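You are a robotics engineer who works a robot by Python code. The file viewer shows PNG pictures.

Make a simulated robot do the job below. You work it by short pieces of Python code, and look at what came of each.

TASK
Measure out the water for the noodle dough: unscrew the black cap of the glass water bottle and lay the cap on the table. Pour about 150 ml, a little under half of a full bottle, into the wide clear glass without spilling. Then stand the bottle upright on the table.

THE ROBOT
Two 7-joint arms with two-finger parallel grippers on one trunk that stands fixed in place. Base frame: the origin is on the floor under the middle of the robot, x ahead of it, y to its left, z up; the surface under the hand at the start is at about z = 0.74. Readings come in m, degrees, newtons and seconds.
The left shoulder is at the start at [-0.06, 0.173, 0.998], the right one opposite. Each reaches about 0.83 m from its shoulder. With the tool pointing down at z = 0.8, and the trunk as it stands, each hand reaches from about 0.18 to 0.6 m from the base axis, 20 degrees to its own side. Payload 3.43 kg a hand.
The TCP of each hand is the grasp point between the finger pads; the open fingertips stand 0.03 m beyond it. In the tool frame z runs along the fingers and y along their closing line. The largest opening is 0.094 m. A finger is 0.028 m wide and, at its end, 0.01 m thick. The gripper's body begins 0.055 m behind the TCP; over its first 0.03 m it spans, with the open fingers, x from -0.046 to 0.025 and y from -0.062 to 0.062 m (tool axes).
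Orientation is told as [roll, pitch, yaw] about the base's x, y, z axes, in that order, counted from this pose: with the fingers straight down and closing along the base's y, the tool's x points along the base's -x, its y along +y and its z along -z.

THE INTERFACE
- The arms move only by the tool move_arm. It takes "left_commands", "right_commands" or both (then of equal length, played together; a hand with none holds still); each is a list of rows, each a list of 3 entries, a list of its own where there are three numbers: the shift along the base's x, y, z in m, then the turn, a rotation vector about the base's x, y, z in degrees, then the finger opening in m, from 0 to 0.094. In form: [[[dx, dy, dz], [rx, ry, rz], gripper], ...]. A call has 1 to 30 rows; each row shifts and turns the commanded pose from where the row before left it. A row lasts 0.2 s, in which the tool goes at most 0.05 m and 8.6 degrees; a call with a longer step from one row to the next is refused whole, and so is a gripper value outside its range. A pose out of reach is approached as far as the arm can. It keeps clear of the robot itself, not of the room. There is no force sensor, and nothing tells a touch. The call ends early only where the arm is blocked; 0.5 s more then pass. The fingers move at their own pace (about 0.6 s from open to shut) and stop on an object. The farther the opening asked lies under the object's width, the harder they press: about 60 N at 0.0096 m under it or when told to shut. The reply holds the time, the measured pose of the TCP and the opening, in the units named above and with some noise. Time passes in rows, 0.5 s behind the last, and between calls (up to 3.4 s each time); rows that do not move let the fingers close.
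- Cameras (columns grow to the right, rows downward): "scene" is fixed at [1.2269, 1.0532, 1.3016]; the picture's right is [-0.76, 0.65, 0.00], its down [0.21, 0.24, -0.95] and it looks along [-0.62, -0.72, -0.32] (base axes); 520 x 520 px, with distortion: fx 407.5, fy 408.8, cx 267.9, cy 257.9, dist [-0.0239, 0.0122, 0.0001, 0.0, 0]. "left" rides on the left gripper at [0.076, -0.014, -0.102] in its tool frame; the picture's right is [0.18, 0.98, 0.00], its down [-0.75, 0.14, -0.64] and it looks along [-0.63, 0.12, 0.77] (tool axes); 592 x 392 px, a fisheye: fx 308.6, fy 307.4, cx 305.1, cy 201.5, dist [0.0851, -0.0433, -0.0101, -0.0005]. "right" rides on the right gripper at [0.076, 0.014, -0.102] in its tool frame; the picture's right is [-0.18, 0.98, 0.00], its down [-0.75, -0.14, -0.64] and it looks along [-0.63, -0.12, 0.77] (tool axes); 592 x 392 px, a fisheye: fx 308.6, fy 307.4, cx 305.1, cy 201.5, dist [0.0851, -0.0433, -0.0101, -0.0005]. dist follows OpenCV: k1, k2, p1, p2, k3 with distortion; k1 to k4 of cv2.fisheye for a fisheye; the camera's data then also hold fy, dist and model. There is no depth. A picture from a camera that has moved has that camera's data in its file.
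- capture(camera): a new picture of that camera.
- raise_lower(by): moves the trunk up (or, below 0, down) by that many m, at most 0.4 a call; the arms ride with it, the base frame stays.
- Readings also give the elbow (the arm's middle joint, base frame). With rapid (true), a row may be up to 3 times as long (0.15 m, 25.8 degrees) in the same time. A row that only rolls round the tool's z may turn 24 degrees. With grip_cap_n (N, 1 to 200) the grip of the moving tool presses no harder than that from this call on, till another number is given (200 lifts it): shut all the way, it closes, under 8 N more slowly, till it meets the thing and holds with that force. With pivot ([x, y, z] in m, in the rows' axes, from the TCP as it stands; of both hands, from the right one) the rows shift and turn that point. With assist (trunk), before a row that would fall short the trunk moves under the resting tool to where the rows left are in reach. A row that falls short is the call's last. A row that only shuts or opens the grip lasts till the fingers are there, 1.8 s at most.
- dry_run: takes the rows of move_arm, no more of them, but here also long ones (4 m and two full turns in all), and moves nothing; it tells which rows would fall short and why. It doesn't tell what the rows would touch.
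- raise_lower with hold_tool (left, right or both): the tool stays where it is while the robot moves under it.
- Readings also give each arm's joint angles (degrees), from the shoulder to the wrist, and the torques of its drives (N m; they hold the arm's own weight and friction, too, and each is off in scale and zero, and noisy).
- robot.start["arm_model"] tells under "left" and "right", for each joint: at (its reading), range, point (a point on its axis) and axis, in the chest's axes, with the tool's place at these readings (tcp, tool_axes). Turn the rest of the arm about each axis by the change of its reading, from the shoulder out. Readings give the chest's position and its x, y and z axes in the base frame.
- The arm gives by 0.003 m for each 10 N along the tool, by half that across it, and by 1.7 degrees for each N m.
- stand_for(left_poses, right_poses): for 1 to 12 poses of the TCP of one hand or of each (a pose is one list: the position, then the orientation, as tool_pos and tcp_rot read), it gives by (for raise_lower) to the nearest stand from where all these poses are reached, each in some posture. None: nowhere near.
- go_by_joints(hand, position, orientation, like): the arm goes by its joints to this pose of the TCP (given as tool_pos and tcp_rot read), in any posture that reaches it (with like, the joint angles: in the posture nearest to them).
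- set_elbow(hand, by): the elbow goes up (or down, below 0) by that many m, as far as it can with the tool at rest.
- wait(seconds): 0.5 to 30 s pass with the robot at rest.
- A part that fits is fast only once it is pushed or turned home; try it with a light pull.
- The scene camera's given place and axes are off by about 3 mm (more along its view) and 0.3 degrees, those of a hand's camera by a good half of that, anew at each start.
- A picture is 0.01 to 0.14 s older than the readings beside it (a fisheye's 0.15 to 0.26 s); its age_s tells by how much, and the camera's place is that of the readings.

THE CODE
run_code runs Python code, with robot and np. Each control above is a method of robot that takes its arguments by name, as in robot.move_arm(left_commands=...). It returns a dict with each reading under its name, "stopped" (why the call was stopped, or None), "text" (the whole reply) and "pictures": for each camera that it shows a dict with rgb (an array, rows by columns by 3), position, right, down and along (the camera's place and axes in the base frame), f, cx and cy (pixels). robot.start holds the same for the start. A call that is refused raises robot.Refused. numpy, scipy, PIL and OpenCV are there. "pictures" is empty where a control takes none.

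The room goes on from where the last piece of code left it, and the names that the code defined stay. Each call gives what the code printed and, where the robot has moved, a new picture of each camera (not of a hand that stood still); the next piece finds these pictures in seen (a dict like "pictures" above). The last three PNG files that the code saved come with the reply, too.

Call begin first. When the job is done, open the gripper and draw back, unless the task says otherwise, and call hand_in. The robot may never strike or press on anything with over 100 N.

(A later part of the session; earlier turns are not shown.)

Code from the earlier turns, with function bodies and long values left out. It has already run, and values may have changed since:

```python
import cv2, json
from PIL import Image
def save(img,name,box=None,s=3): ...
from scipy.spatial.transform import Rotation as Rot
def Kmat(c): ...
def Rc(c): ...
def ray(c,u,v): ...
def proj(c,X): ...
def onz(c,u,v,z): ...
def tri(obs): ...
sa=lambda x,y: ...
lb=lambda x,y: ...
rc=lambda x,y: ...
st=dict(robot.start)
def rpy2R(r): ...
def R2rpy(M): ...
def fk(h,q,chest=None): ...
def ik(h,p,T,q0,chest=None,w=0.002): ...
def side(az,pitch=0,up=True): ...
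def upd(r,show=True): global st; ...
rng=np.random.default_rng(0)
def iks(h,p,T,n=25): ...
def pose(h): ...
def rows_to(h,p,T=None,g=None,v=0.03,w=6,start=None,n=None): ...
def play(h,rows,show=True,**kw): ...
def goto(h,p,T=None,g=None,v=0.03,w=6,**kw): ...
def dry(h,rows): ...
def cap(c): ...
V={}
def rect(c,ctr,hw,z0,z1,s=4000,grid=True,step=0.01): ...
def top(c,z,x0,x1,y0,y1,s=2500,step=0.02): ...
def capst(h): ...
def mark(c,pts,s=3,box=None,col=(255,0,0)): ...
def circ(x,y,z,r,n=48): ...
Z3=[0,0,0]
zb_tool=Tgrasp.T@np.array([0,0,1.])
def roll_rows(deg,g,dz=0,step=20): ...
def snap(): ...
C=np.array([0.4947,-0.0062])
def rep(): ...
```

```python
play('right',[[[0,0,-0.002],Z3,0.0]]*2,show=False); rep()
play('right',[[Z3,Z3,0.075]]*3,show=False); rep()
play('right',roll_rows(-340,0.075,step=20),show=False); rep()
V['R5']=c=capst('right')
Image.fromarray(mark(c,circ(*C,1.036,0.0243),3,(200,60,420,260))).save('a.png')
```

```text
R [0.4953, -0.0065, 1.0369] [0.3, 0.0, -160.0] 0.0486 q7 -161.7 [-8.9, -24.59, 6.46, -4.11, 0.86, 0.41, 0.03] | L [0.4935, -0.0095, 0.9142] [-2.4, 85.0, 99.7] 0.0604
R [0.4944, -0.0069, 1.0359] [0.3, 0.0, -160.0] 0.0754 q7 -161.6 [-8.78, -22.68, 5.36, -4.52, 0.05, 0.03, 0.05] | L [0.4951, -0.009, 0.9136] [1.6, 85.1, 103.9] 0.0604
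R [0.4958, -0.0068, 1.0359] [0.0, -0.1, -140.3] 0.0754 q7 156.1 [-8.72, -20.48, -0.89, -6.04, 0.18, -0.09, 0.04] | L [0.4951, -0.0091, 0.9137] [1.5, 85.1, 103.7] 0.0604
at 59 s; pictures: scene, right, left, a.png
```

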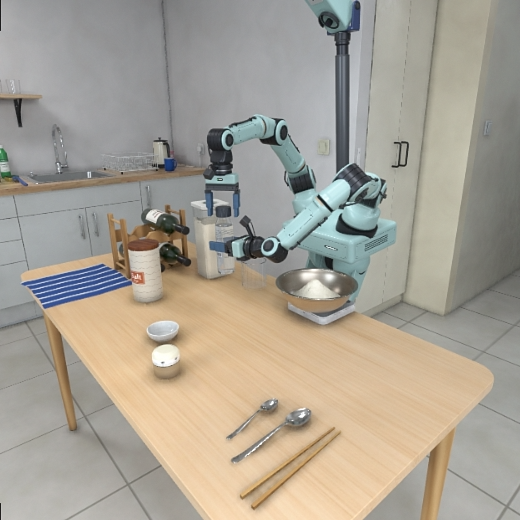

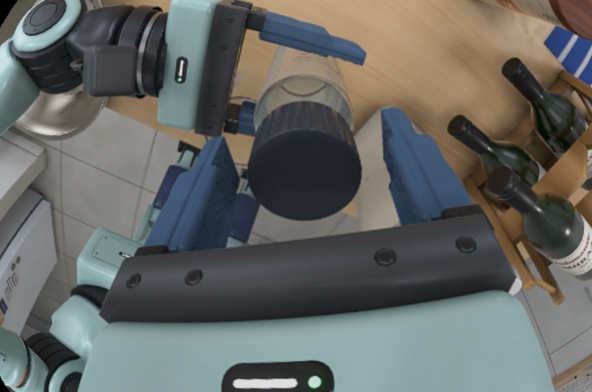

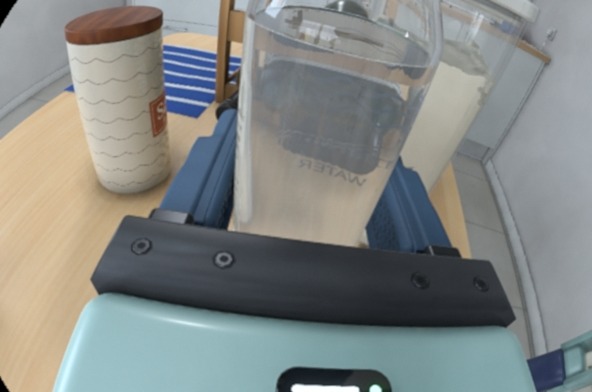

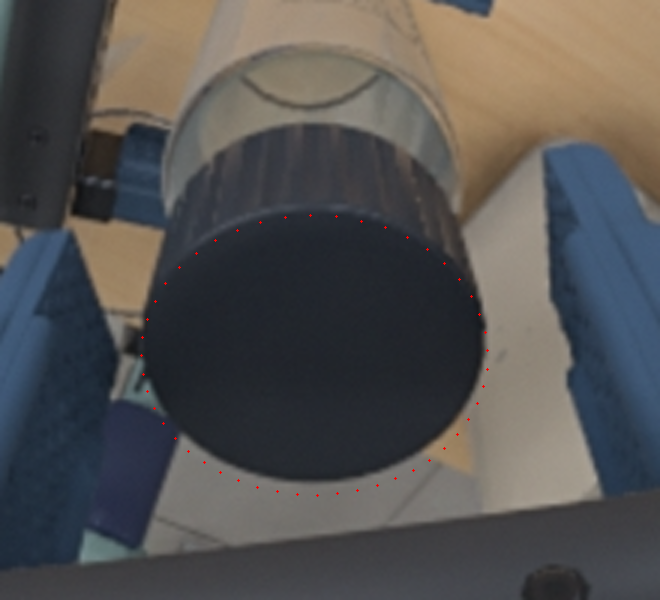

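```python
play('right',[[Z3,Z3,g] for g in [0.066,0.06,0.055,0.05,0.046,0.042,0.0,0.0,0.0]],show=False); rep()
for d in [60,60,60,60]:
    play('right',roll_rows(d,0.0,dz=0.005*d/360,step=12),show=False); rep(); print('   ',st['left_joint torques'])
for i in range(2):
    play('right',[[[0,0,0.002],Z3,0.0]],show=False); rep(); print('   ',st['left_joint torques'])
```

```text
R [0.4944, -0.0067, 1.0367] [0.4, 0.0, -139.9] 0.0482 q7 155.9 [-8.5, -20.86, -0.21, -5.96, 0.23, 0.18, 0.01] | L [0.4949, -0.0089, 0.9136] [0.2, 85.2, 102.3] 0.0604
R [0.4955, -0.0063, 1.0372] [0.1, -0.1, -80.0] 0.0482 q7 100.7 [-7.58, -21.15, 1.04, -6.88, -0.04, -0.14, -0.02] | L [0.4953, -0.0089, 0.9138] [3.9, 85.0, 106.0] 0.0604
    [-7.75, -16.49, 8.47, -2.81, 0.81, 2.0, -0.09]
R [0.4939, -0.0063, 1.0387] [0.0, 0.0, -20.1] 0.0482 q7 45.0 [-7.74, -22.25, 1.89, -5.84, 0.18, -0.03, -0.04] | L [0.4951, -0.0089, 0.9137] [3.5, 85.2, 105.7] 0.0604
    [-7.6, -16.91, 8.42, -2.95, 0.94, 1.73, -0.08]
R [0.4953, -0.0073, 1.0396] [0.3, 0.0, 40.0] 0.0482 q7 -11.5 [-8.08, -21.55, 3.37, -6.1, -0.02, 0.1, -0.03] | L [0.495, -0.009, 0.9137] [1.5, 85.1, 103.6] 0.0604
    [-7.32, -16.92, 8.42, -3.09, 1.02, 1.84, -0.01]
R [0.4949, -0.0051, 1.0398] [0.4, -0.1, 99.8] 0.0482 q7 -66.8 [-8.05, -22.72, 4.44, -5.2, 0.02, -0.03, -0.04] | L [0.4951, -0.0089, 0.9137] [1.7, 85.0, 103.9] 0.0604
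    [-7.53, -16.91, 8.49, -3.06, 0.98, 1.8, -0.02]
R [0.4946, -0.0061, 1.0415] [0.4, -0.1, 99.7] 0.0482 q7 -66.9 [-8.97, -22.23, 4.0, -5.52, 0.07, 0.06, -0.04] | L [0.4951, -0.0089, 0.9138] [1.5, 85.1, 103.8] 0.0604
    [-7.34, -16.66, 8.52, -2.99, 1.01, 1.83, 0.0]
R [0.4958, -0.0066, 1.0451] [0.4, -0.1, 99.7] 0.0482 q7 -67.1 [-8.29, -23.44, 3.95, -5.62, 0.09, 0.1, -0.02] | L [0.4951, -0.009, 0.9137] [1.5, 85.1, 103.7] 0.0604
    [-7.44, -16.89, 8.46, -3.0, 1.0, 1.77, -0.01]
at 70 s; pictures: scene, right
```

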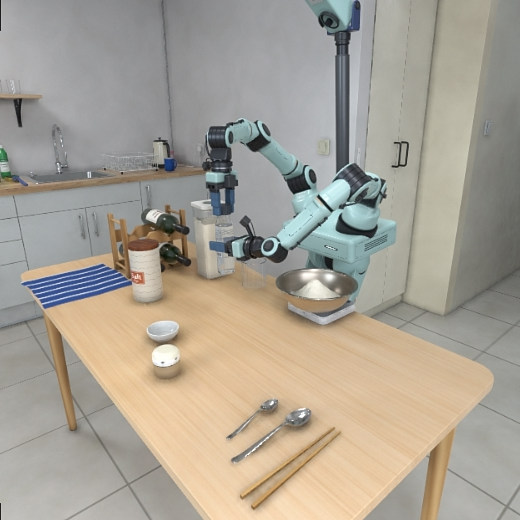

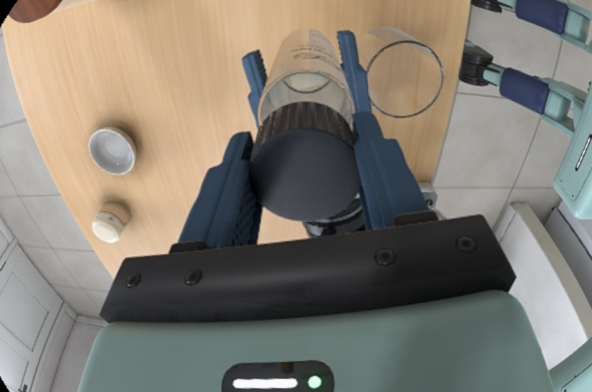

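```python
play('right',[[[0,0,0.004],Z3,0.0]]*4,show=False); rep()
play('right',[[[0,0,0.008],Z3,0.0]]*6,show=False); rep()
play('right',roll_rows(-100,0.0,step=20),show=False); rep()
V['R6']=capst('right')
save(cap('scene')['rgb'],'b.png',(170,120,300,290),6)
Image.fromarray(top(V['R1'],0.74,0.24,0.60,-0.56,-0.14,2500)).save('a.png')
```

```text
R [0.4949, -0.0069, 1.0598] [0.4, -0.1, 99.7] 0.0479 q7 -67.7 [-8.76, -22.45, 3.78, -5.59, 0.0, 0.07, -0.04] | L [0.4951, -0.0089, 0.9137] [1.5, 85.1, 103.7] 0.0604
R [0.4932, -0.0055, 1.1081] [0.4, -0.1, 99.7] 0.0479 q7 -70.3 [-8.31, -23.28, 3.04, -4.92, 0.03, 0.08, 0.03] | L [0.4951, -0.009, 0.9138] [1.5, 85.2, 103.6] 0.0604
R [0.4966, -0.0063, 1.1087] [0.3, 0.1, -0.1] 0.0479 q7 25.2 [-7.95, -22.87, 2.12, -5.64, 0.07, -0.05, 0.04] | L [0.4951, -0.009, 0.9137] [1.5, 85.2, 103.6] 0.0604
at 74 s; pictures: scene, right, b.png, a.png
```

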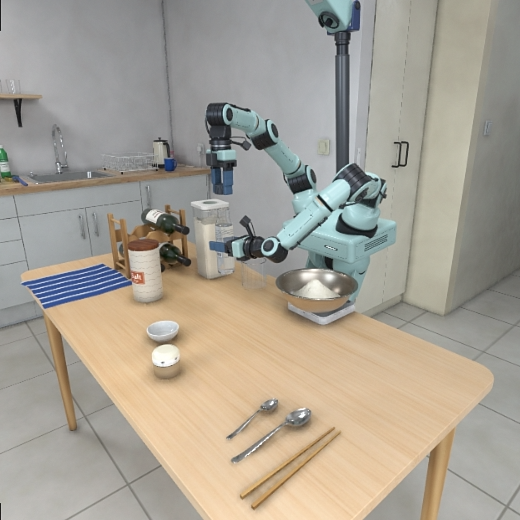

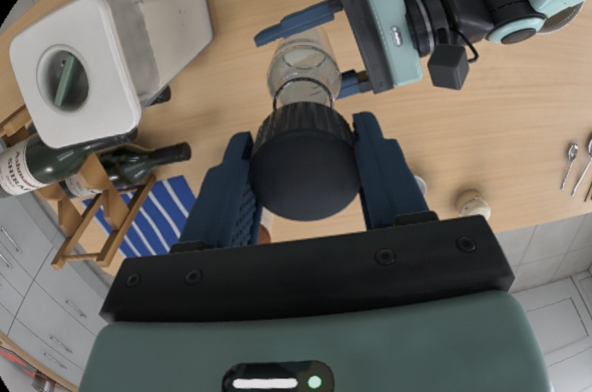

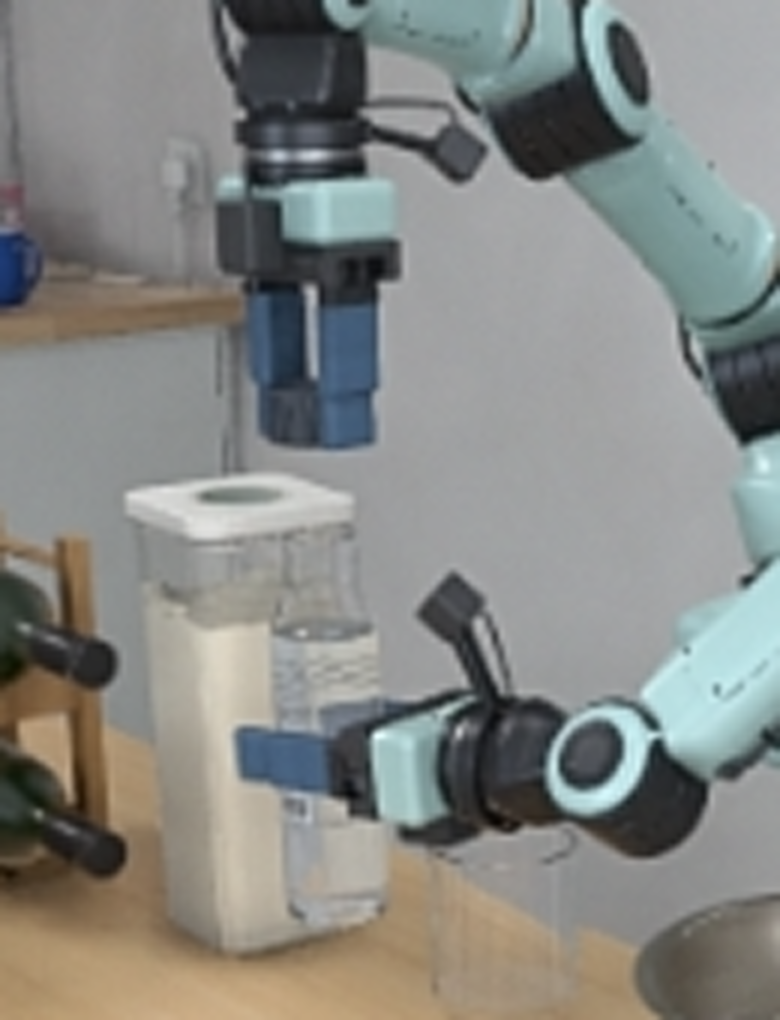

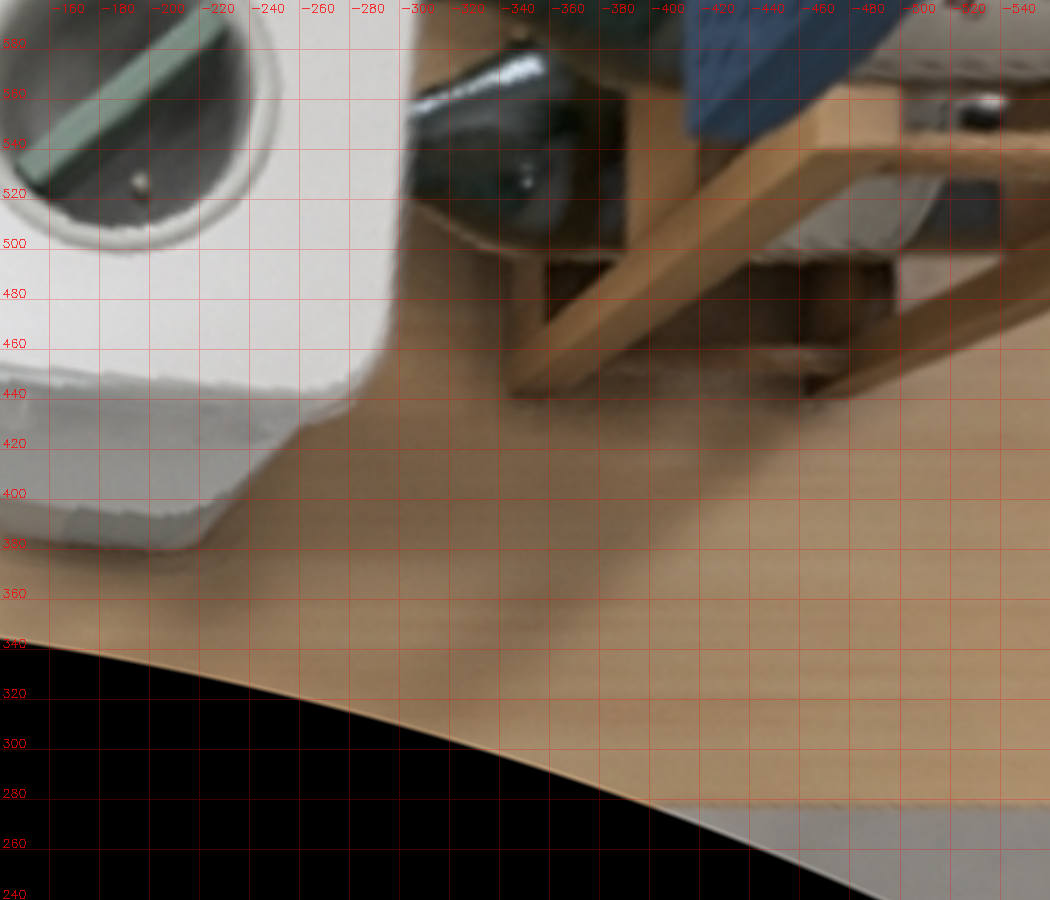

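```python
r=goto('right',[0.345,-0.35,1.11],rpy2R([0,0,0]),v=0.04)
rows=rows_to('right',[0.345,-0.35,0.80],rpy2R([0,0,0]),v=0.03); dry('right',rows)
r=play('right',rows)
print(fk('right',st['right_joint angles'])[2])
```

```text
t 77.6 right [0.344, -0.3502, 1.1101] [-0.1, -0.2, 0.0] 0.0479 [-0.4, 3.3, -11.7, 90.3, -18.5, 77.7, -9.5] elbow [0.0495, -0.2879, 1.3452]
every row is in reach
t 81.1 right [0.3453, -0.3493, 0.8005] [-0.1, -0.2, 0.0] 0.0479 [12.0, 32.3, -15.6, 109.8, -17.7, 26.5, -10.2] elbow [0.183, -0.3063, 1.2577]
[[-0.0415 -0.1198  0.9038]
 [-0.0287 -0.174   1.0518]
 [ 0.028  -0.2122  1.1202]
 [ 0.1845 -0.3093  1.2555]
 [ 0.2545 -0.3331  1.1859]
 [ 0.3445 -0.3498  1.0053]
 [ 0.3449 -0.3501  0.9352]]
at 81 s; pictures: scene, right
```

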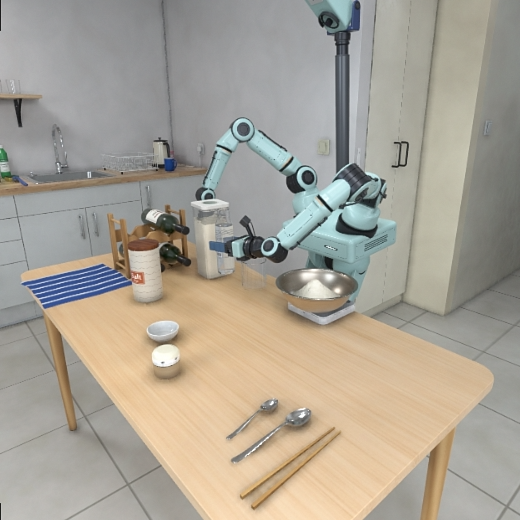

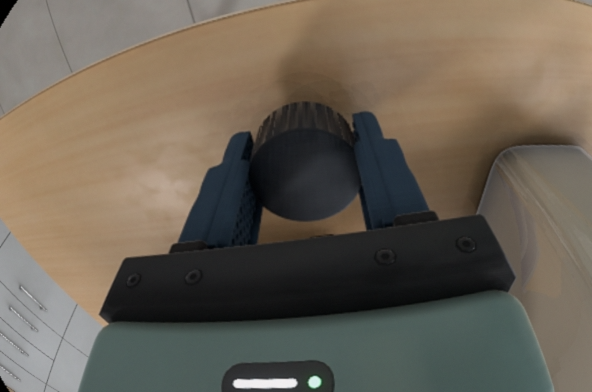

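```python
play('right',[[[0,0,-0.005],Z3,0.0]]*4,show=False); rep()
t0=np.array(st['right_joint torques'])
for i in range(9):
    play('right',[[[0,0,-0.002],Z3,0.0]],show=False)
    d=np.array(st['right_joint torques'])-t0; print(st['right_tool_pos'],d)
    if d[1]>1.6 and d[3]>0.6: break
```

```text
R [0.3438, -0.3502, 0.7799] [-0.1, -0.2, 0.0] 0.0479 q7 -10.4 [-5.17, -18.57, 1.26, -3.64, 0.07, -0.04, 0.01] | L [0.4951, -0.009, 0.9138] [1.6, 85.0, 103.7] 0.0604
[0.3455, -0.3496, 0.7768] [-0.48 -0.23 -0.31  0.04  0.    0.    0.03]
[0.344, -0.3489, 0.776] [-0.71 -0.14 -0.57  0.53 -0.11 -0.02  0.05]
[0.3447, -0.3474, 0.7733] [ 0.18 -0.18 -0.12  0.03 -0.03 -0.01  0.03]
[0.3452, -0.3497, 0.7713] [ 0.39 -0.31  0.11  0.05  0.04  0.    0.  ]
[0.3449, -0.3484, 0.7703] [ 0.16 -0.3   0.08  0.09 -0.01 -0.01  0.  ]
[0.3448, -0.3486, 0.7699] [ 1.07  1.49 -0.17  0.28  0.02 -0.05 -0.05]
[0.345, -0.3486, 0.7699] [ 1.08  3.68  0.83  0.93  0.25 -0.25 -0.03]
at 86 s; pictures: scene, right
```

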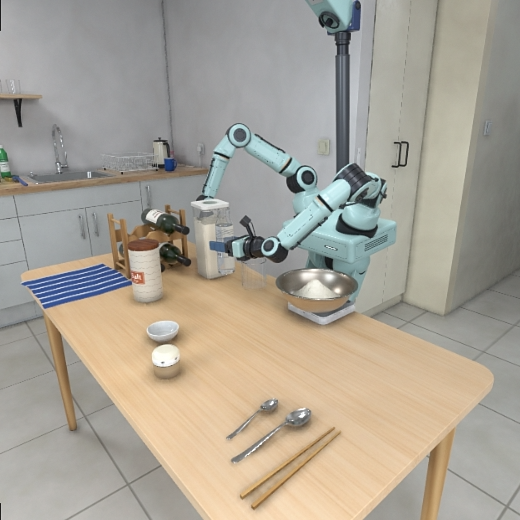

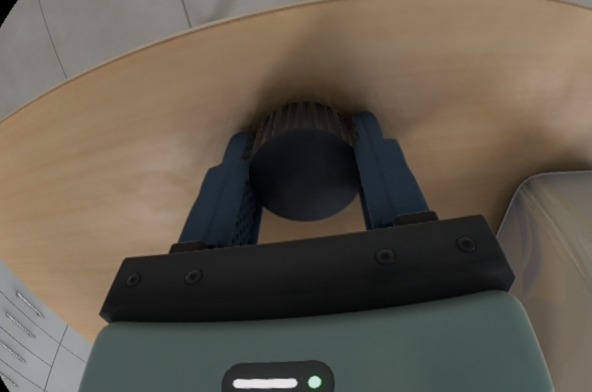

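```python
play('right',[[[0,0,0.0035],Z3,0.0]],show=False); rep()
play('right',[[Z3,Z3,g] for g in [0.046,0.052,0.06,0.075,0.075]],show=False)
r=goto('right',[0.345,-0.35,0.86],None,v=0.015)
V['Rcap']=capst('right')
r=goto('right',[0.33,-0.35,1.10],None,g=0.094,v=0.04)
save(V['Rcap']['rgb'],'a.png',None,1.5)
```

```text
R [0.3452, -0.3486, 0.7699] [0.0, -0.1, 0.0] 0.0479 q7 -10.4 [-5.61, -17.88, 1.27, -2.32, 0.07, 0.06, 0.02] | L [0.4937, -0.0085, 0.9127] [1.8, 85.1, 104.0] 0.0604
t 89.9 right [0.3449, -0.3508, 0.8589] [0.1, -0.1, 0.0] 0.0756 [9.6, 24.0, -15.4, 110.4, -17.7, 34.9, -10.5] elbow [0.1496, -0.304, 1.2876]
t 92.2 right [0.3278, -0.3492, 1.1008] [0.1, -0.1, 0.0] 0.094 [0.5, 0.8, -11.3, 95.0, -18.9, 75.5, -9.4] elbow [0.0366, -0.2933, 1.3492]
at 92 s; pictures: scene, right, a.png
```

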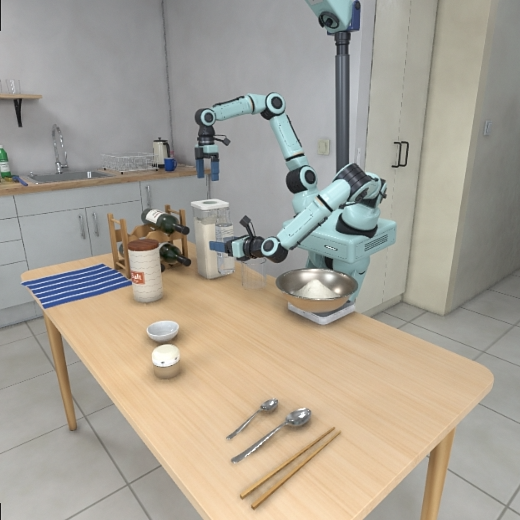

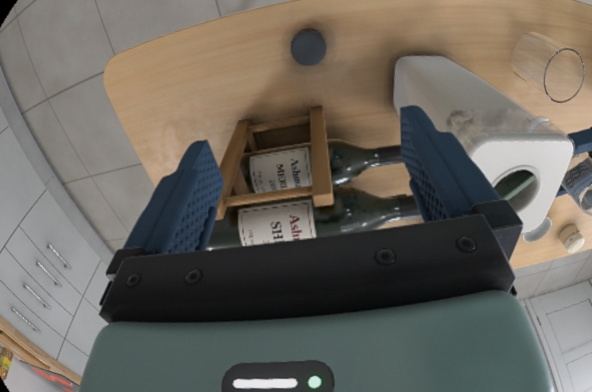

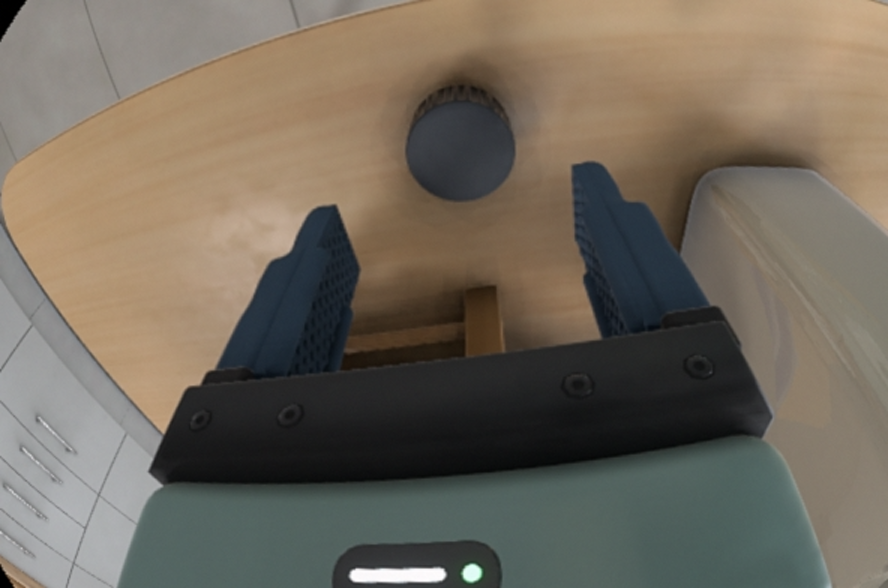

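```python
G=np.array([0.390,0.013])
pr,Tr=pose('right'); c=capst('right'); camR=Tr.T@(c['position']-pr); print(camR)
def viewpose(az,th,dist,zc,off=0):
    T=side(az+off,th,False); a=np.radians(az)
    cp=np.array([G[0]-dist*np.cos(a),G[1]-dist*np.sin(a),zc]); return cp-T@camR,T
for az,th in [(50,35),(45,35),(55,35)]:
    p,T=viewpose(az,th,0.245,0.84); print(az,th,p,R2rpy(T))
    q,e,a=ik('right',p,T,np.array(st['right_joint angles'])); print(' near',q.round(),e,a,fk('right',q)[2][3])
    for m,q,el in iks('right',p,T,12)[:6]: print('  ',round(m),q.round(),el.round(2))
```

```text
[ 0.0764  0.014  -0.1035]
50 35 [ 0.3259 -0.0851  0.8432] [ -0. -55.  50.]
 near [ 24.  35.  11. 143. -48. -38. -27.] 1.1589073004713633e-05 0.0031335706560236673 [ 0.187  -0.3334  1.2339]
   4 [ 52.  45.  42. 143. -24. -25. -60.] [ 0.15 -0.41  1.17]
   4 [ 48.  42.  37. 143. -31. -27. -52.] [ 0.16 -0.4   1.19]
   4 [ 45.  41.  34. 143. -34. -28. -48.] [ 0.16 -0.39  1.19]
   4 [ 42.  40.  30. 143. -37. -30. -44.] [ 0.17 -0.38  1.2 ]
   4 [  68.   60.   60.  143.   17.  -24. -111.] [ 0.11 -0.46  1.09]
   4 [ 31.  36.  18. 143. -45. -35. -32.] [ 0.18 -0.35  1.22]
45 35 [ 0.3176 -0.0792  0.8432] [  0. -55.  45.]
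 near [ 18.  36.   8. 146. -38. -45. -31.] 0.0011361993645624582 0.10926316707216245 [ 0.1968 -0.3171  1.2356]
   1 [ -50.   74.  -67.  146.  136.   95. -157.] [0.21 0.01 1.18]
   1 [ 50.  46.  41. 146. 163.  34. 115.] [ 0.16 -0.41  1.17]
   1 [ -5.  37. -17. 146. -44. -55. -17.] [ 0.21 -0.25  1.26]
   1 [  5.  36.  -7. 146. 138.  51. 158.] [ 0.21 -0.28  1.25]
   1 [ -40.   57.  -55.  146.  133.   80. -171.] [ 0.22 -0.08  1.23]
   1 [ 16.  36.   5. 146. -39. -46. -29.] [ 0.2  -0.31  1.24]
55 35 [ 0.3347 -0.0904  0.8432] [ -0. -55.  55.]
 near [ 30.  36.  17. 138. -59. -31. -21.] 8.294542711307545e-06 0.0026586611471872295 [ 0.1786 -0.3508  1.2276]
   9 [ 58.  48.  48. 138. -25. -15. -66.] [ 0.14 -0.43  1.16]
   9 [ 48.  41.  36. 138. -48. -21. -38.] [ 0.16 -0.4   1.19]
   9 [  67.   58.   60.  138.   26.  -15. -122.] [ 0.11 -0.46  1.1 ]
   9 [-29.  49. -50. 138. -64. -70.   5.] [ 0.23 -0.15  1.25]
   9 [-35.  55. -57. 138. -63. -77.   9.] [ 0.23 -0.11  1.24]
   2 [ -36.   56.  -58.  138.  118.   79. -170.] [ 0.23 -0.1   1.23]
at 92 s; pictures: none, as the robot has not moved
```

```python
def boxpts(x,y,z,d=0.008):
    g=[np.linspace(a,b,max(2,int(np.ceil((b-a)/d))+1)) for a,b in (x,y,z)]
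    return np.array(np.meshgrid(*g)).reshape(3,-1).T
def handpts(h,w):
    s=-1 if h=='left' else 1
    return np.vstack([boxpts((-.014,.014),(w/2,w/2+.016),(-.055,.03)),boxpts((-.014,.014),(-w/2-.016,-w/2),(-.055,.03)),
      boxpts((-.046,.025),(-.062,.062),(-.105,-.055),.012),boxpts((.06,.105),(s*.014-.02,s*.014+.02),(-.135,-.09),.012)])
def sd_cyl(X,c,r,zt):
    a=np.hypot(X[:,0]-c[0],X[:,1]-c[1])-r; b=X[:,2]-zt
    return np.hypot(np.maximum(a,0),np.maximum(b,0))+np.minimum(np.maximum(a,b),0)
def sd_flour(X):
    a=np.radians(-5); q=(X[:,:2]-[0.432,-0.184])@np.array([[np.cos(a),-np.sin(a)],[np.sin(a),np.cos(a)]])
    d=np.c_[np.abs(q)-0.055,X[:,2]-1.014]; return np.linalg.norm(np.maximum(d,0),axis=1)+np.minimum(d.max(1),0)
OB={'flour':sd_flour,'glass':lambda X:sd_cyl(X,G,0.044,0.838),'bowl':lambda X:sd_cyl(X,(0.372,0.289),0.132,0.835),'salt':lambda X:sd_cyl(X,(0.72,-0.15),0.052,0.93),
    'table':lambda X:np.hypot(np.maximum(0.277-X[:,0],0),np.maximum(X[:,2]-0.74,0))}
def clear(h,p,T,w,q=None):
    X=p+handpts(h,w)@T.T; segs=[(p-0.1*T[:,2],p-0.205*T[:,2],0.048)]
    if q is not None:
        pts=fk(h,q)[2]; segs.append((pts[5],pts[3],0.05))
    out={}
    for k,f in OB.items():
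        m=f(X).min()
        for a,b,r in segs: m=min(m,f(np.linspace(a,b,20)).min()-r)
        out[k]=round(float(m),3)
    return out
def sim(h,wps,w,n=6):
    p0,T0=pose(h); q=np.array(st[h+'_joint angles'])
    for p1,T1 in wps:
        rv=Rot.from_matrix(T1@T0.T).as_rotvec(); best={}
        for s in np.linspace(0,1,n+1)[1:]:
            p=p0+s*(np.array(p1)-p0); T=Rot.from_rotvec(rv*s).as_matrix()@T0
            q,e,a=ik(h,p,T,q); cl=clear(h,p,T,w,q)
            for k in cl: best[k]=min(best.get(k,9),cl[k])
        print(np.array(p1).round(3),q.round(),round(e,4),best); p0,T0=np.array(p1),T1
pv,Tv=viewpose(55,35,0.255,0.84)
wps=[([0.32,-0.11,1.12],rpy2R([0,-25,55])),(pv+[0,0,0.19],Tv),(pv,Tv)]
sim('right',wps,0.094)
```

```text
[ 0.32 -0.11  1.12] [-17.  -7.   1. 115.  -5.  54. -39.] 0.0 {'flour': 0.066, 'glass': 0.269, 'bowl': 0.344, 'salt': 0.329, 'table': 0.331}
[ 0.329 -0.099  1.033] [ -23.   -3.  -26.  139.   70.   29. -126.] 0.0 {'flour': -0.002, 'glass': 0.181, 'bowl': 0.275, 'salt': 0.288, 'table': 0.26}
[ 0.329 -0.099  0.843] [ -35.   56.  -59.  139.  116.   80. -171.] 0.0 {'flour': -0.003, 'glass': 0.055, 'bowl': 0.201, 'salt': 0.271, 'table': 0.072}
at 92 s; pictures: none, as the robot has not moved
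```

```python
c=capst('right'); pr,Tr=pose('right'); RcT=Tr.T@Rc(c)
mask=np.zeros((392,592),np.uint8)
cv2.fillPoly(mask,[np.array([(70,8),(540,8),(570,150),(500,180),(440,110),(415,92),(392,98),(392,170),(412,212),(222,236),(232,180),(215,132),(185,135),(110,232),(30,200)])],1)
def camat(p,T):
    d=dict(c); M=T@RcT; d['position']=p+T@camR; d['right'],d['down'],d['along']=M.T; return d
tg=np.vstack([circ(*G,0.74,0.043,12),circ(*G,0.838,0.043,12),circ(*G,0.79,0.043,12),[[G[0],G[1],0.89],[G[0]+0.03,G[1],0.89]]])
sh=fk('right',st['right_joint angles'])[2][1]
res=[]
for i in range(60000):
    az=rng.uniform(20,65); dist=rng.uniform(0.19,0.28); zc=rng.uniform(0.79,0.87)
    T=side(az+rng.uniform(-40,40),rng.uniform(-10,60),False)@Rot.from_rotvec([0,0,rng.uniform(-np.pi,np.pi)]).as_matrix()
    a=np.radians(az); cp=np.array([G[0]-dist*np.cos(a),G[1]-dist*np.sin(a),zc]); p=cp-T@camR
    wr=p-0.205*T[:,2]
    if np.linalg.norm(wr-sh)<0.255 or wr[0]<0.17: continue
    uv=proj(camat(p,T),tg).round().astype(int)
    if uv.min()<0 or uv[:,0].max()>591 or uv[:,1].max()>391 or not mask[uv[:,1],uv[:,0]].all(): continue
    cl=clear('right',p,T,0.094)
    if min(cl.values())<0.025: continue
    res.append((dist,az,zc,p,T,cl,np.linalg.norm(wr-sh)))
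print(len(res)); res.sort(key=lambda x:x[0])
for d,az,zc,p,T,cl,w in res[:25]: print(round(d,3),round(az),round(zc,3),p.round(3),'z',T[:,2].round(2),'x',T[:,0].round(2),min(cl.values()),round(w,3))
```

```text
22
0.219 25 0.813 [ 0.318 -0.056  0.829] z [ 0.69  0.72 -0.04] x [-0.66  0.61 -0.44] 0.025 0.298
0.224 28 0.812 [ 0.312 -0.044  0.826] z [ 0.59  0.76 -0.26] x [-0.68  0.3  -0.67] 0.025 0.28
0.225 34 0.833 [ 0.323 -0.079  0.87 ] z [0.58 0.8  0.17] x [-0.69  0.59 -0.41] 0.03 0.325
0.23 39 0.844 [ 0.318 -0.059  0.849] z [ 0.52  0.7  -0.49] x [-0.59 -0.12 -0.8 ] 0.026 0.263
0.235 32 0.805 [ 0.305 -0.056  0.828] z [ 0.53  0.83 -0.16] x [-0.68  0.31 -0.66] 0.028 0.299
0.243 33 0.829 [ 0.306 -0.07   0.832] z [ 0.59  0.7  -0.4 ] x [-0.69  0.19 -0.7 ] 0.033 0.257
0.243 33 0.823 [ 0.299 -0.058  0.836] z [ 0.55  0.74 -0.38] x [-0.63  0.06 -0.78] 0.042 0.258
0.247 29 0.844 [ 0.296 -0.064  0.85 ] z [ 0.57  0.81 -0.18] x [-0.77  0.44 -0.47] 0.044 0.272
0.248 41 0.839 [ 0.324 -0.102  0.842] z [ 0.51  0.86 -0.  ] x [-0.84  0.5  -0.22] 0.032 0.34
0.253 38 0.814 [ 0.302 -0.08   0.832] z [ 0.57  0.74 -0.37] x [-0.58  0.05 -0.81] 0.029 0.265
0.255 50 0.848 [ 0.301 -0.078  0.861] z [ 0.43  0.75 -0.51] x [-0.25 -0.44 -0.86] 0.03 0.264
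0.257 41 0.82 [ 0.305 -0.088  0.832] z [ 0.44  0.86 -0.25] x [-0.76  0.21 -0.62] 0.028 0.31
0.257 33 0.858 [ 0.299 -0.096  0.847] z [ 0.62  0.76 -0.18] x [-0.77  0.57 -0.28] 0.038 0.272
0.263 44 0.82 [ 0.308 -0.099  0.837] z [ 0.39  0.9  -0.16] x [-0.78  0.23 -0.58] 0.025 0.332
0.265 40 0.854 [ 0.302 -0.107  0.886] z [0.5  0.86 0.1 ] x [-0.75  0.49 -0.46] 0.036 0.314
0.267 35 0.854 [ 0.286 -0.08   0.856] z [ 0.5   0.8  -0.34] x [-0.75  0.2  -0.63] 0.053 0.257
0.27 37 0.824 [ 0.297 -0.111  0.835] z [0.59 0.8  0.08] x [-0.78  0.59 -0.21] 0.027 0.327
0.271 46 0.846 [ 0.287 -0.086  0.858] z [ 0.39  0.79 -0.48] x [-0.44 -0.3  -0.85] 0.038 0.266
0.278 36 0.837 [ 0.281 -0.096  0.852] z [ 0.53  0.83 -0.18] x [-0.74  0.34 -0.59] 0.049 0.274
0.279 50 0.812 [ 0.286 -0.099  0.841] z [ 0.51  0.76 -0.41] x [-0.12 -0.4  -0.91] 0.031 0.26
0.279 56 0.819 [ 0.222 -0.089  0.818] z [ 0.1   0.81 -0.58] x [ 0.44 -0.56 -0.7 ] 0.059 0.271
0.279 52 0.835 [ 0.224 -0.079  0.836] z [ 0.13  0.8  -0.59] x [ 0.28 -0.6  -0.75] 0.076 0.256
at 92 s; pictures: none, as the robot has not moved
```

```python
d,az,zc,pv,Tv,cl,w=res[4]
pv=pv+[-0.004,-0.002,0.003]
wps=[([0.31,-0.09,1.13],Rot.from_rotvec(0.6*Rot.from_matrix(Tv@Tr.T).as_rotvec()).as_matrix()@Tr),(pv+[0,0,0.24],Tv),(pv+[0,0,0.17],Tv),(pv,Tv)]
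sim('right',wps,0.094)
for m,q,el in iks('right',pv,Tv,14)[:8]: print('  ',round(m),q.round(),el.round(2),clear('right',pv,Tv,0.094,q))
print(R2rpy(Tv))
```

```text
[ 0.31 -0.09  1.13] [-18. -16.  -7. 129.  24.  35. -17.] 0.0 {'flour': 0.065, 'glass': 0.251, 'bowl': 0.356, 'salt': 0.352, 'table': 0.324}
[ 0.301 -0.058  1.071] [ -37.    1.  -44.  146.  100.   56. -111.] 0.0104 {'flour': 0.056, 'glass': 0.178, 'bowl': 0.279, 'salt': 0.335, 'table': 0.271}
[ 0.301 -0.058  1.001] [ -54.   57.  -82.  146.  115.  114. -112.] 0.0142 {'flour': 0.046, 'glass': 0.112, 'bowl': 0.24, 'salt': 0.321, 'table': 0.201}
[ 0.301 -0.058  0.831] [ -22.   73.  -46.  137.  123.  114. -140.] 0.0 {'flour': 0.046, 'glass': 0.038, 'bowl': 0.174, 'salt': 0.319, 'table': 0.031}
   10 [ 51.  59.  26. 137. -78. -46.  14.] [ 0.17 -0.43  1.09] {'flour': 0.046, 'glass': 0.038, 'bowl': 0.174, 'salt': 0.319, 'table': 0.031}
   10 [ 19.  54.  -5. 137. -73. -74.  22.] [ 0.25 -0.32  1.14] {'flour': 0.046, 'glass': 0.038, 'bowl': 0.174, 'salt': 0.319, 'table': 0.031}
   9 [  38.   56.   14.  137.  104.   58. -163.] [ 0.21 -0.39  1.12] {'flour': 0.046, 'glass': 0.038, 'bowl': 0.174, 'salt': 0.319, 'table': 0.031}
   8 [ -16.   67.  -39.  137.  -62. -107.   35.] [ 0.28 -0.15  1.14] {'flour': 0.046, 'glass': 0.038, 'bowl': 0.174, 'salt': 0.319, 'table': 0.031}
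   5 [-103.  -79. -129.  137.  -73.  -14.   -3.] [ 0.06 -0.48  0.98] {'flour': 0.046, 'glass': 0.038, 'bowl': 0.174, 'salt': 0.319, 'table': 0.031}
   1 [-100.  -83. -126.  137.  116.    8.  166.] [ 0.05 -0.47  0.95] {'flour': 0.046, 'glass': 0.038, 'bowl': 0.174, 'salt': 0.319, 'table': 0.031}
   1 [-100.  -83. -126.  137.  -64.   -8.  -14.] [ 0.05 -0.47  0.95] {'flour': 0.046, 'glass': 0.038, 'bowl': 0.174, 'salt': 0.319, 'table': 0.031}
[ 77.7066 -41.1845 -24.6137]
at 92 s; pictures: none, as the robot has not moved
```

```python
wps=[([0.30,-0.07,1.11],rpy2R([0,-5,10])),([0.295,-0.06,0.90],rpy2R([0,-15,10])),(pv+[-0.005,0,0.03],Tv),(pv,Tv)]
sim('right',wps,0.094,n=10)
s0=pose('right'); allrows=[]
for p,T in wps:
    allrows+=rows_to('right',p,T,start=s0,n=4); s0=(np.array(p),T)
dry('right',allrows)
```

```text
[ 0.3  -0.07  1.11] [-22.   4.  12. 109. -24.  71.  31.] 0.0 {'flour': 0.07, 'glass': 0.247, 'bowl': 0.299, 'salt': 0.37, 'table': 0.331}
[ 0.295 -0.06   0.9  ] [-26.  20.  -1. 137. -66.  25.  72.] 0.0 {'flour': 0.044, 'glass': 0.055, 'bowl': 0.164, 'salt': 0.336, 'table': 0.127}
[ 0.296 -0.058  0.861] [  86.   89.   63.  142. -148.    7.   71.] 0.0 {'flour': 0.049, 'glass': 0.041, 'bowl': 0.162, 'salt': 0.324, 'table': 0.061}
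[ 0.301 -0.058  0.831] [  85.   91.   59.  137. -150.    4.   68.] 0.0 {'flour': 0.046, 'glass': 0.038, 'bowl': 0.174, 'salt': 0.319, 'table': 0.031}
right hand would fall short: row 10, 11, 12, 13, 14 (row 10: joint 4 at its end (1 is at the shoulder); short by 0.006 m and 11.0 degrees; another posture of the arm reaches the last pose; with assist the robot looks for a place from which the rows are in reach)
at 92 s; pictures: scene
```

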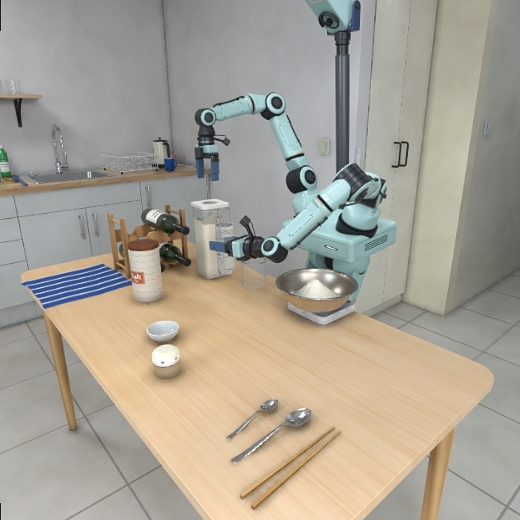

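```python
Rz=lambda a:Rot.from_rotvec([0,0,a],degrees=True).as_matrix()
T2=Rz(13)@Tv
q=np.array([19,54,-5,137,-73,-74,22.])
for p,T in [(pv,Tv),([0.295,-0.06,0.88],T2),([0.295,-0.06,0.95],T2),([0.295,-0.06,1.03],T2),([0.30,-0.07,1.10],T2),([0.31,-0.09,1.18],T2),([0.32,-0.12,1.25],T2)]:
    q,e,a=ik('right',np.array(p),T,q); print(p,q.round(),round(e,4),clear('right',np.array(p),T,0.094,q),fk('right',q)[2][3].round(2))
qa=np.array(st['right_joint angles']); 
for s in np.linspace(0,1,9):
    qq=qa+s*(q-qa); p,T,_=fk('right',qq); print(p.round(3),R2rpy(T).round(),clear('right',p,T,0.094,qq)['flour'])
qhi=q
```

```text
[ 0.3012 -0.0575  0.8313] [ 19.  54.  -5. 137. -73. -74.  22.] 0.0 {'flour': 0.046, 'glass': 0.038, 'bowl': 0.174, 'salt': 0.319, 'table': 0.031} [ 0.25 -0.32  1.14]
[0.295, -0.06, 0.88] [ 15.  43.  -9. 136. -89. -70.  38.] 0.0 {'flour': 0.034, 'glass': 0.034, 'bowl': 0.2, 'salt': 0.321, 'table': 0.08} [ 0.22 -0.31  1.21]
[0.295, -0.06, 0.95] [ 12.  28.  -8. 141. -90. -67.  48.] 0.0 {'flour': 0.034, 'glass': 0.067, 'bowl': 0.217, 'salt': 0.321, 'table': 0.15} [ 0.17 -0.3   1.27]
[0.295, -0.06, 1.03] [  8.  11.  -6. 143. -94. -64.  65.] 0.0 {'flour': 0.035, 'glass': 0.138, 'bowl': 0.25, 'salt': 0.333, 'table': 0.23} [ 0.09 -0.3   1.33]
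[0.3, -0.07, 1.1] [   6.   -1.   -4.  139. -100.  -63.   83.] 0.0 {'flour': 0.067, 'glass': 0.207, 'bowl': 0.301, 'salt': 0.345, 'table': 0.3} [ 0.03 -0.29  1.35]
[0.31, -0.09, 1.18] [   6.  -10.   -2.  129. -108.  -65.  104.] 0.0 {'flour': 0.119, 'glass': 0.288, 'bowl': 0.372, 'salt': 0.37, 'table': 0.38} [-0.02 -0.28  1.36]
[0.32, -0.12, 1.25] [   7.  -12.   -2.  116. -114.  -71.  119.] 0.0 {'flour': 0.178, 'glass': 0.362, 'bowl': 0.445, 'salt': 0.404, 'table': 0.45} [-0.04 -0.28  1.36]
[ 0.327 -0.351  1.101] [ 0. -0.  0.] 0.084
[ 0.375 -0.39   1.111] [ -9. -18.  -9.] 0.112
[ 0.422 -0.408  1.143] [-11. -38. -13.] 0.146
[ 0.46  -0.398  1.186] [ -2. -57. -18.] 0.161
[ 0.482 -0.359  1.229] [ 23. -69. -32.] 0.162
[ 0.481 -0.298  1.26 ] [ 60. -71. -53.] 0.168
[ 0.452 -0.228  1.273] [ 79. -65. -52.] 0.17
[ 0.397 -0.164  1.268] [ 81. -55. -34.] 0.191
[ 0.32 -0.12  1.25] [ 78. -41. -12.] 0.178
at 92 s; pictures: none, as the robot has not moved
```

```python
r=goto('right',[0.33,-0.33,1.19],None,v=0.04)
r=upd(robot.go_by_joints(hand='right',position=[0.32,-0.12,1.25],orientation=R2rpy(T2).tolist(),like=qhi.tolist()))
wps=[([0.30,-0.07,1.10],T2),([0.293,-0.06,1.03],T2),([0.293,-0.06,0.88],T2),(pv,Tv)]
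s0=pose('right'); allrows=[]
for p,T in wps:
    allrows+=rows_to('right',p,T,start=s0,n=5); s0=(np.array(p),T)
dry('right',allrows)
```

```text
t 93.4 right [0.3302, -0.3304, 1.191] [0.1, 0.0, 0.0] 0.094 [-3.5, 0.7, -7.1, 80.5, -19.6, 92.0, -6.4] elbow [0.0344, -0.2839, 1.3493]
t 97.8 stopped None
left [0.4943, -0.0088, 0.9127] [1.4, 85.1, 103.6] 0.0604 [22.0, 59.2, 25.5, 87.9, 64.1, 51.3, 35.5]
right [0.3202, -0.12, 1.2499] [77.8, -41.3, -11.9] 0.094 [6.1, -12.6, -2.5, 116.6, -113.7, -71.0, 118.9]
every row is in reach
at 98 s; pictures: scene, right
```

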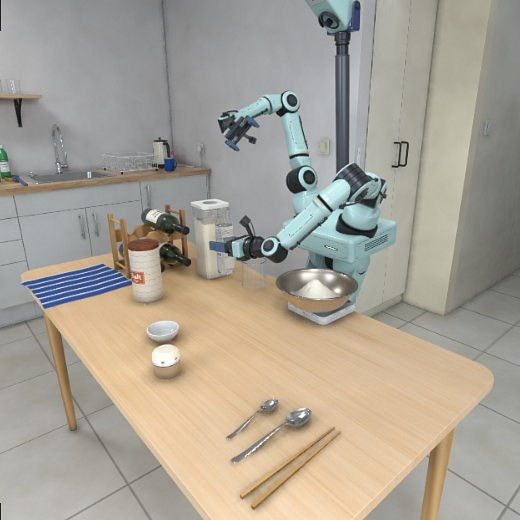

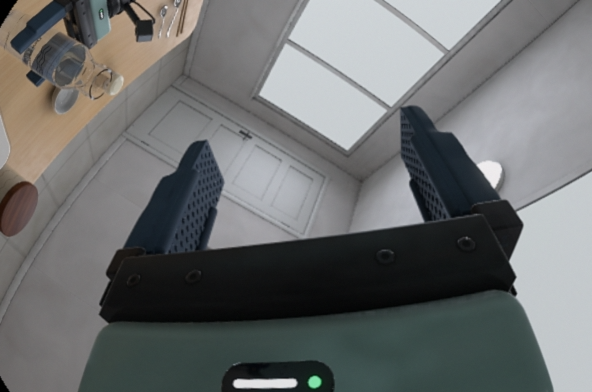

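```python
r=goto('right',*wps[0],v=0.04)
r=goto('right',*wps[1],v=0.03)
robot.wait(seconds=0.5); V['R7']=c=capst('right')
pl,Tl=pose('left')
Image.fromarray(rect(c,pl,0.06,0.79,1.06)).save('a.png'); print(c['position'],pl)
```

```text
t 99.5 right [0.2997, -0.0701, 1.0996] [77.6, -41.2, -11.4] 0.094 [6.0, -1.0, -4.4, 138.7, -100.3, -62.9, 83.4] elbow [0.0221, -0.2896, 1.3498]
t 100.8 right [0.2943, -0.0579, 1.0305] [77.6, -41.1, -11.3] 0.094 [7.9, 11.2, -5.7, 142.9, -93.8, -63.6, 64.9] elbow [0.0897, -0.2965, 1.3264]
[ 0.1941 -0.1368  1.007 ] [ 0.4943 -0.0088  0.9128]
at 101 s; pictures: scene, right, a.png
```

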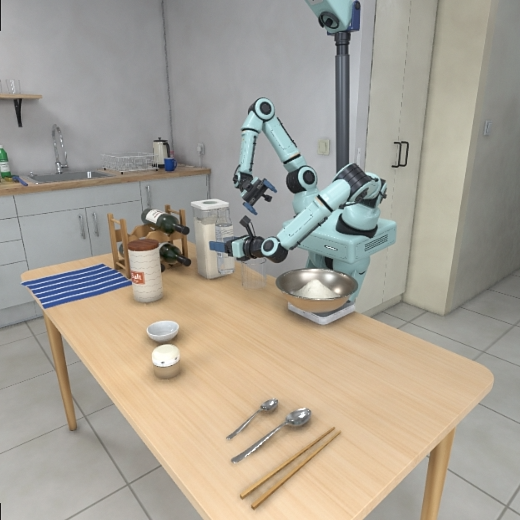

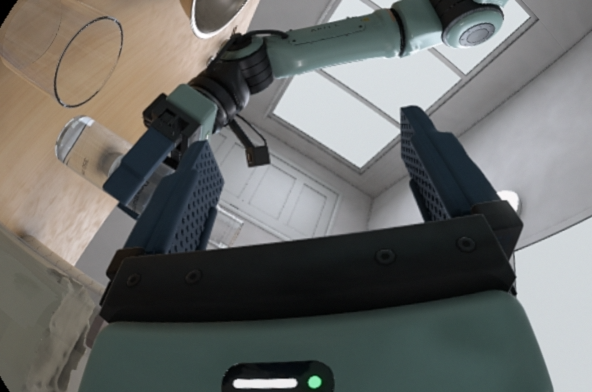

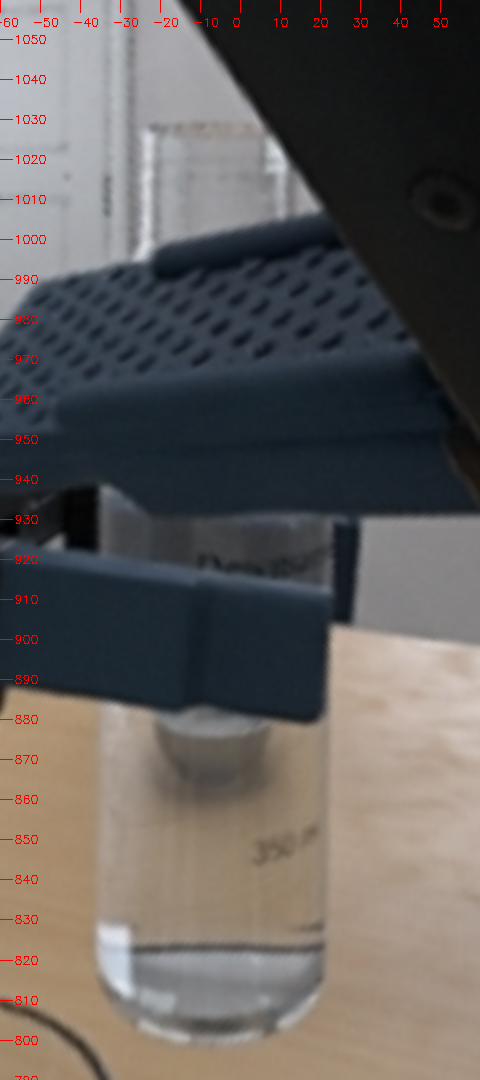

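```python
r=goto('left',[0.49,0.0,0.98],None,v=0.012)
r=goto('left',[0.43,0.07,0.99],None,v=0.012)
upd(robot.wait(seconds=1.5),False); V['R8']=c=capst('right')
pl,Tl=pose('left'); V['R8p']=(pl,Tl)
Image.fromarray(rect(c,pl,0.05,0.87,1.13,s=5000)).save('a.png'); print(c['position'],pl,Tl@zb_tool)
```

```text
t 103.4 left [0.4914, 0.0022, 0.9811] [1.5, 85.0, 103.6] 0.0604 [21.9, 49.3, 27.0, 92.4, 64.9, 51.8, 41.3] elbow [0.2357, 0.3161, 1.1761]
t 106.1 left [0.4296, 0.0676, 0.9891] [1.4, 85.1, 103.7] 0.0604 [32.9, 39.1, 26.8, 106.8, 64.8, 57.9, 35.4] elbow [0.1882, 0.3546, 1.2125]
[ 0.1941 -0.1367  1.0071] [0.4296 0.0672 0.9892] [0.0057 0.0047 1.    ]
at 108 s; pictures: scene, left, a.png
```

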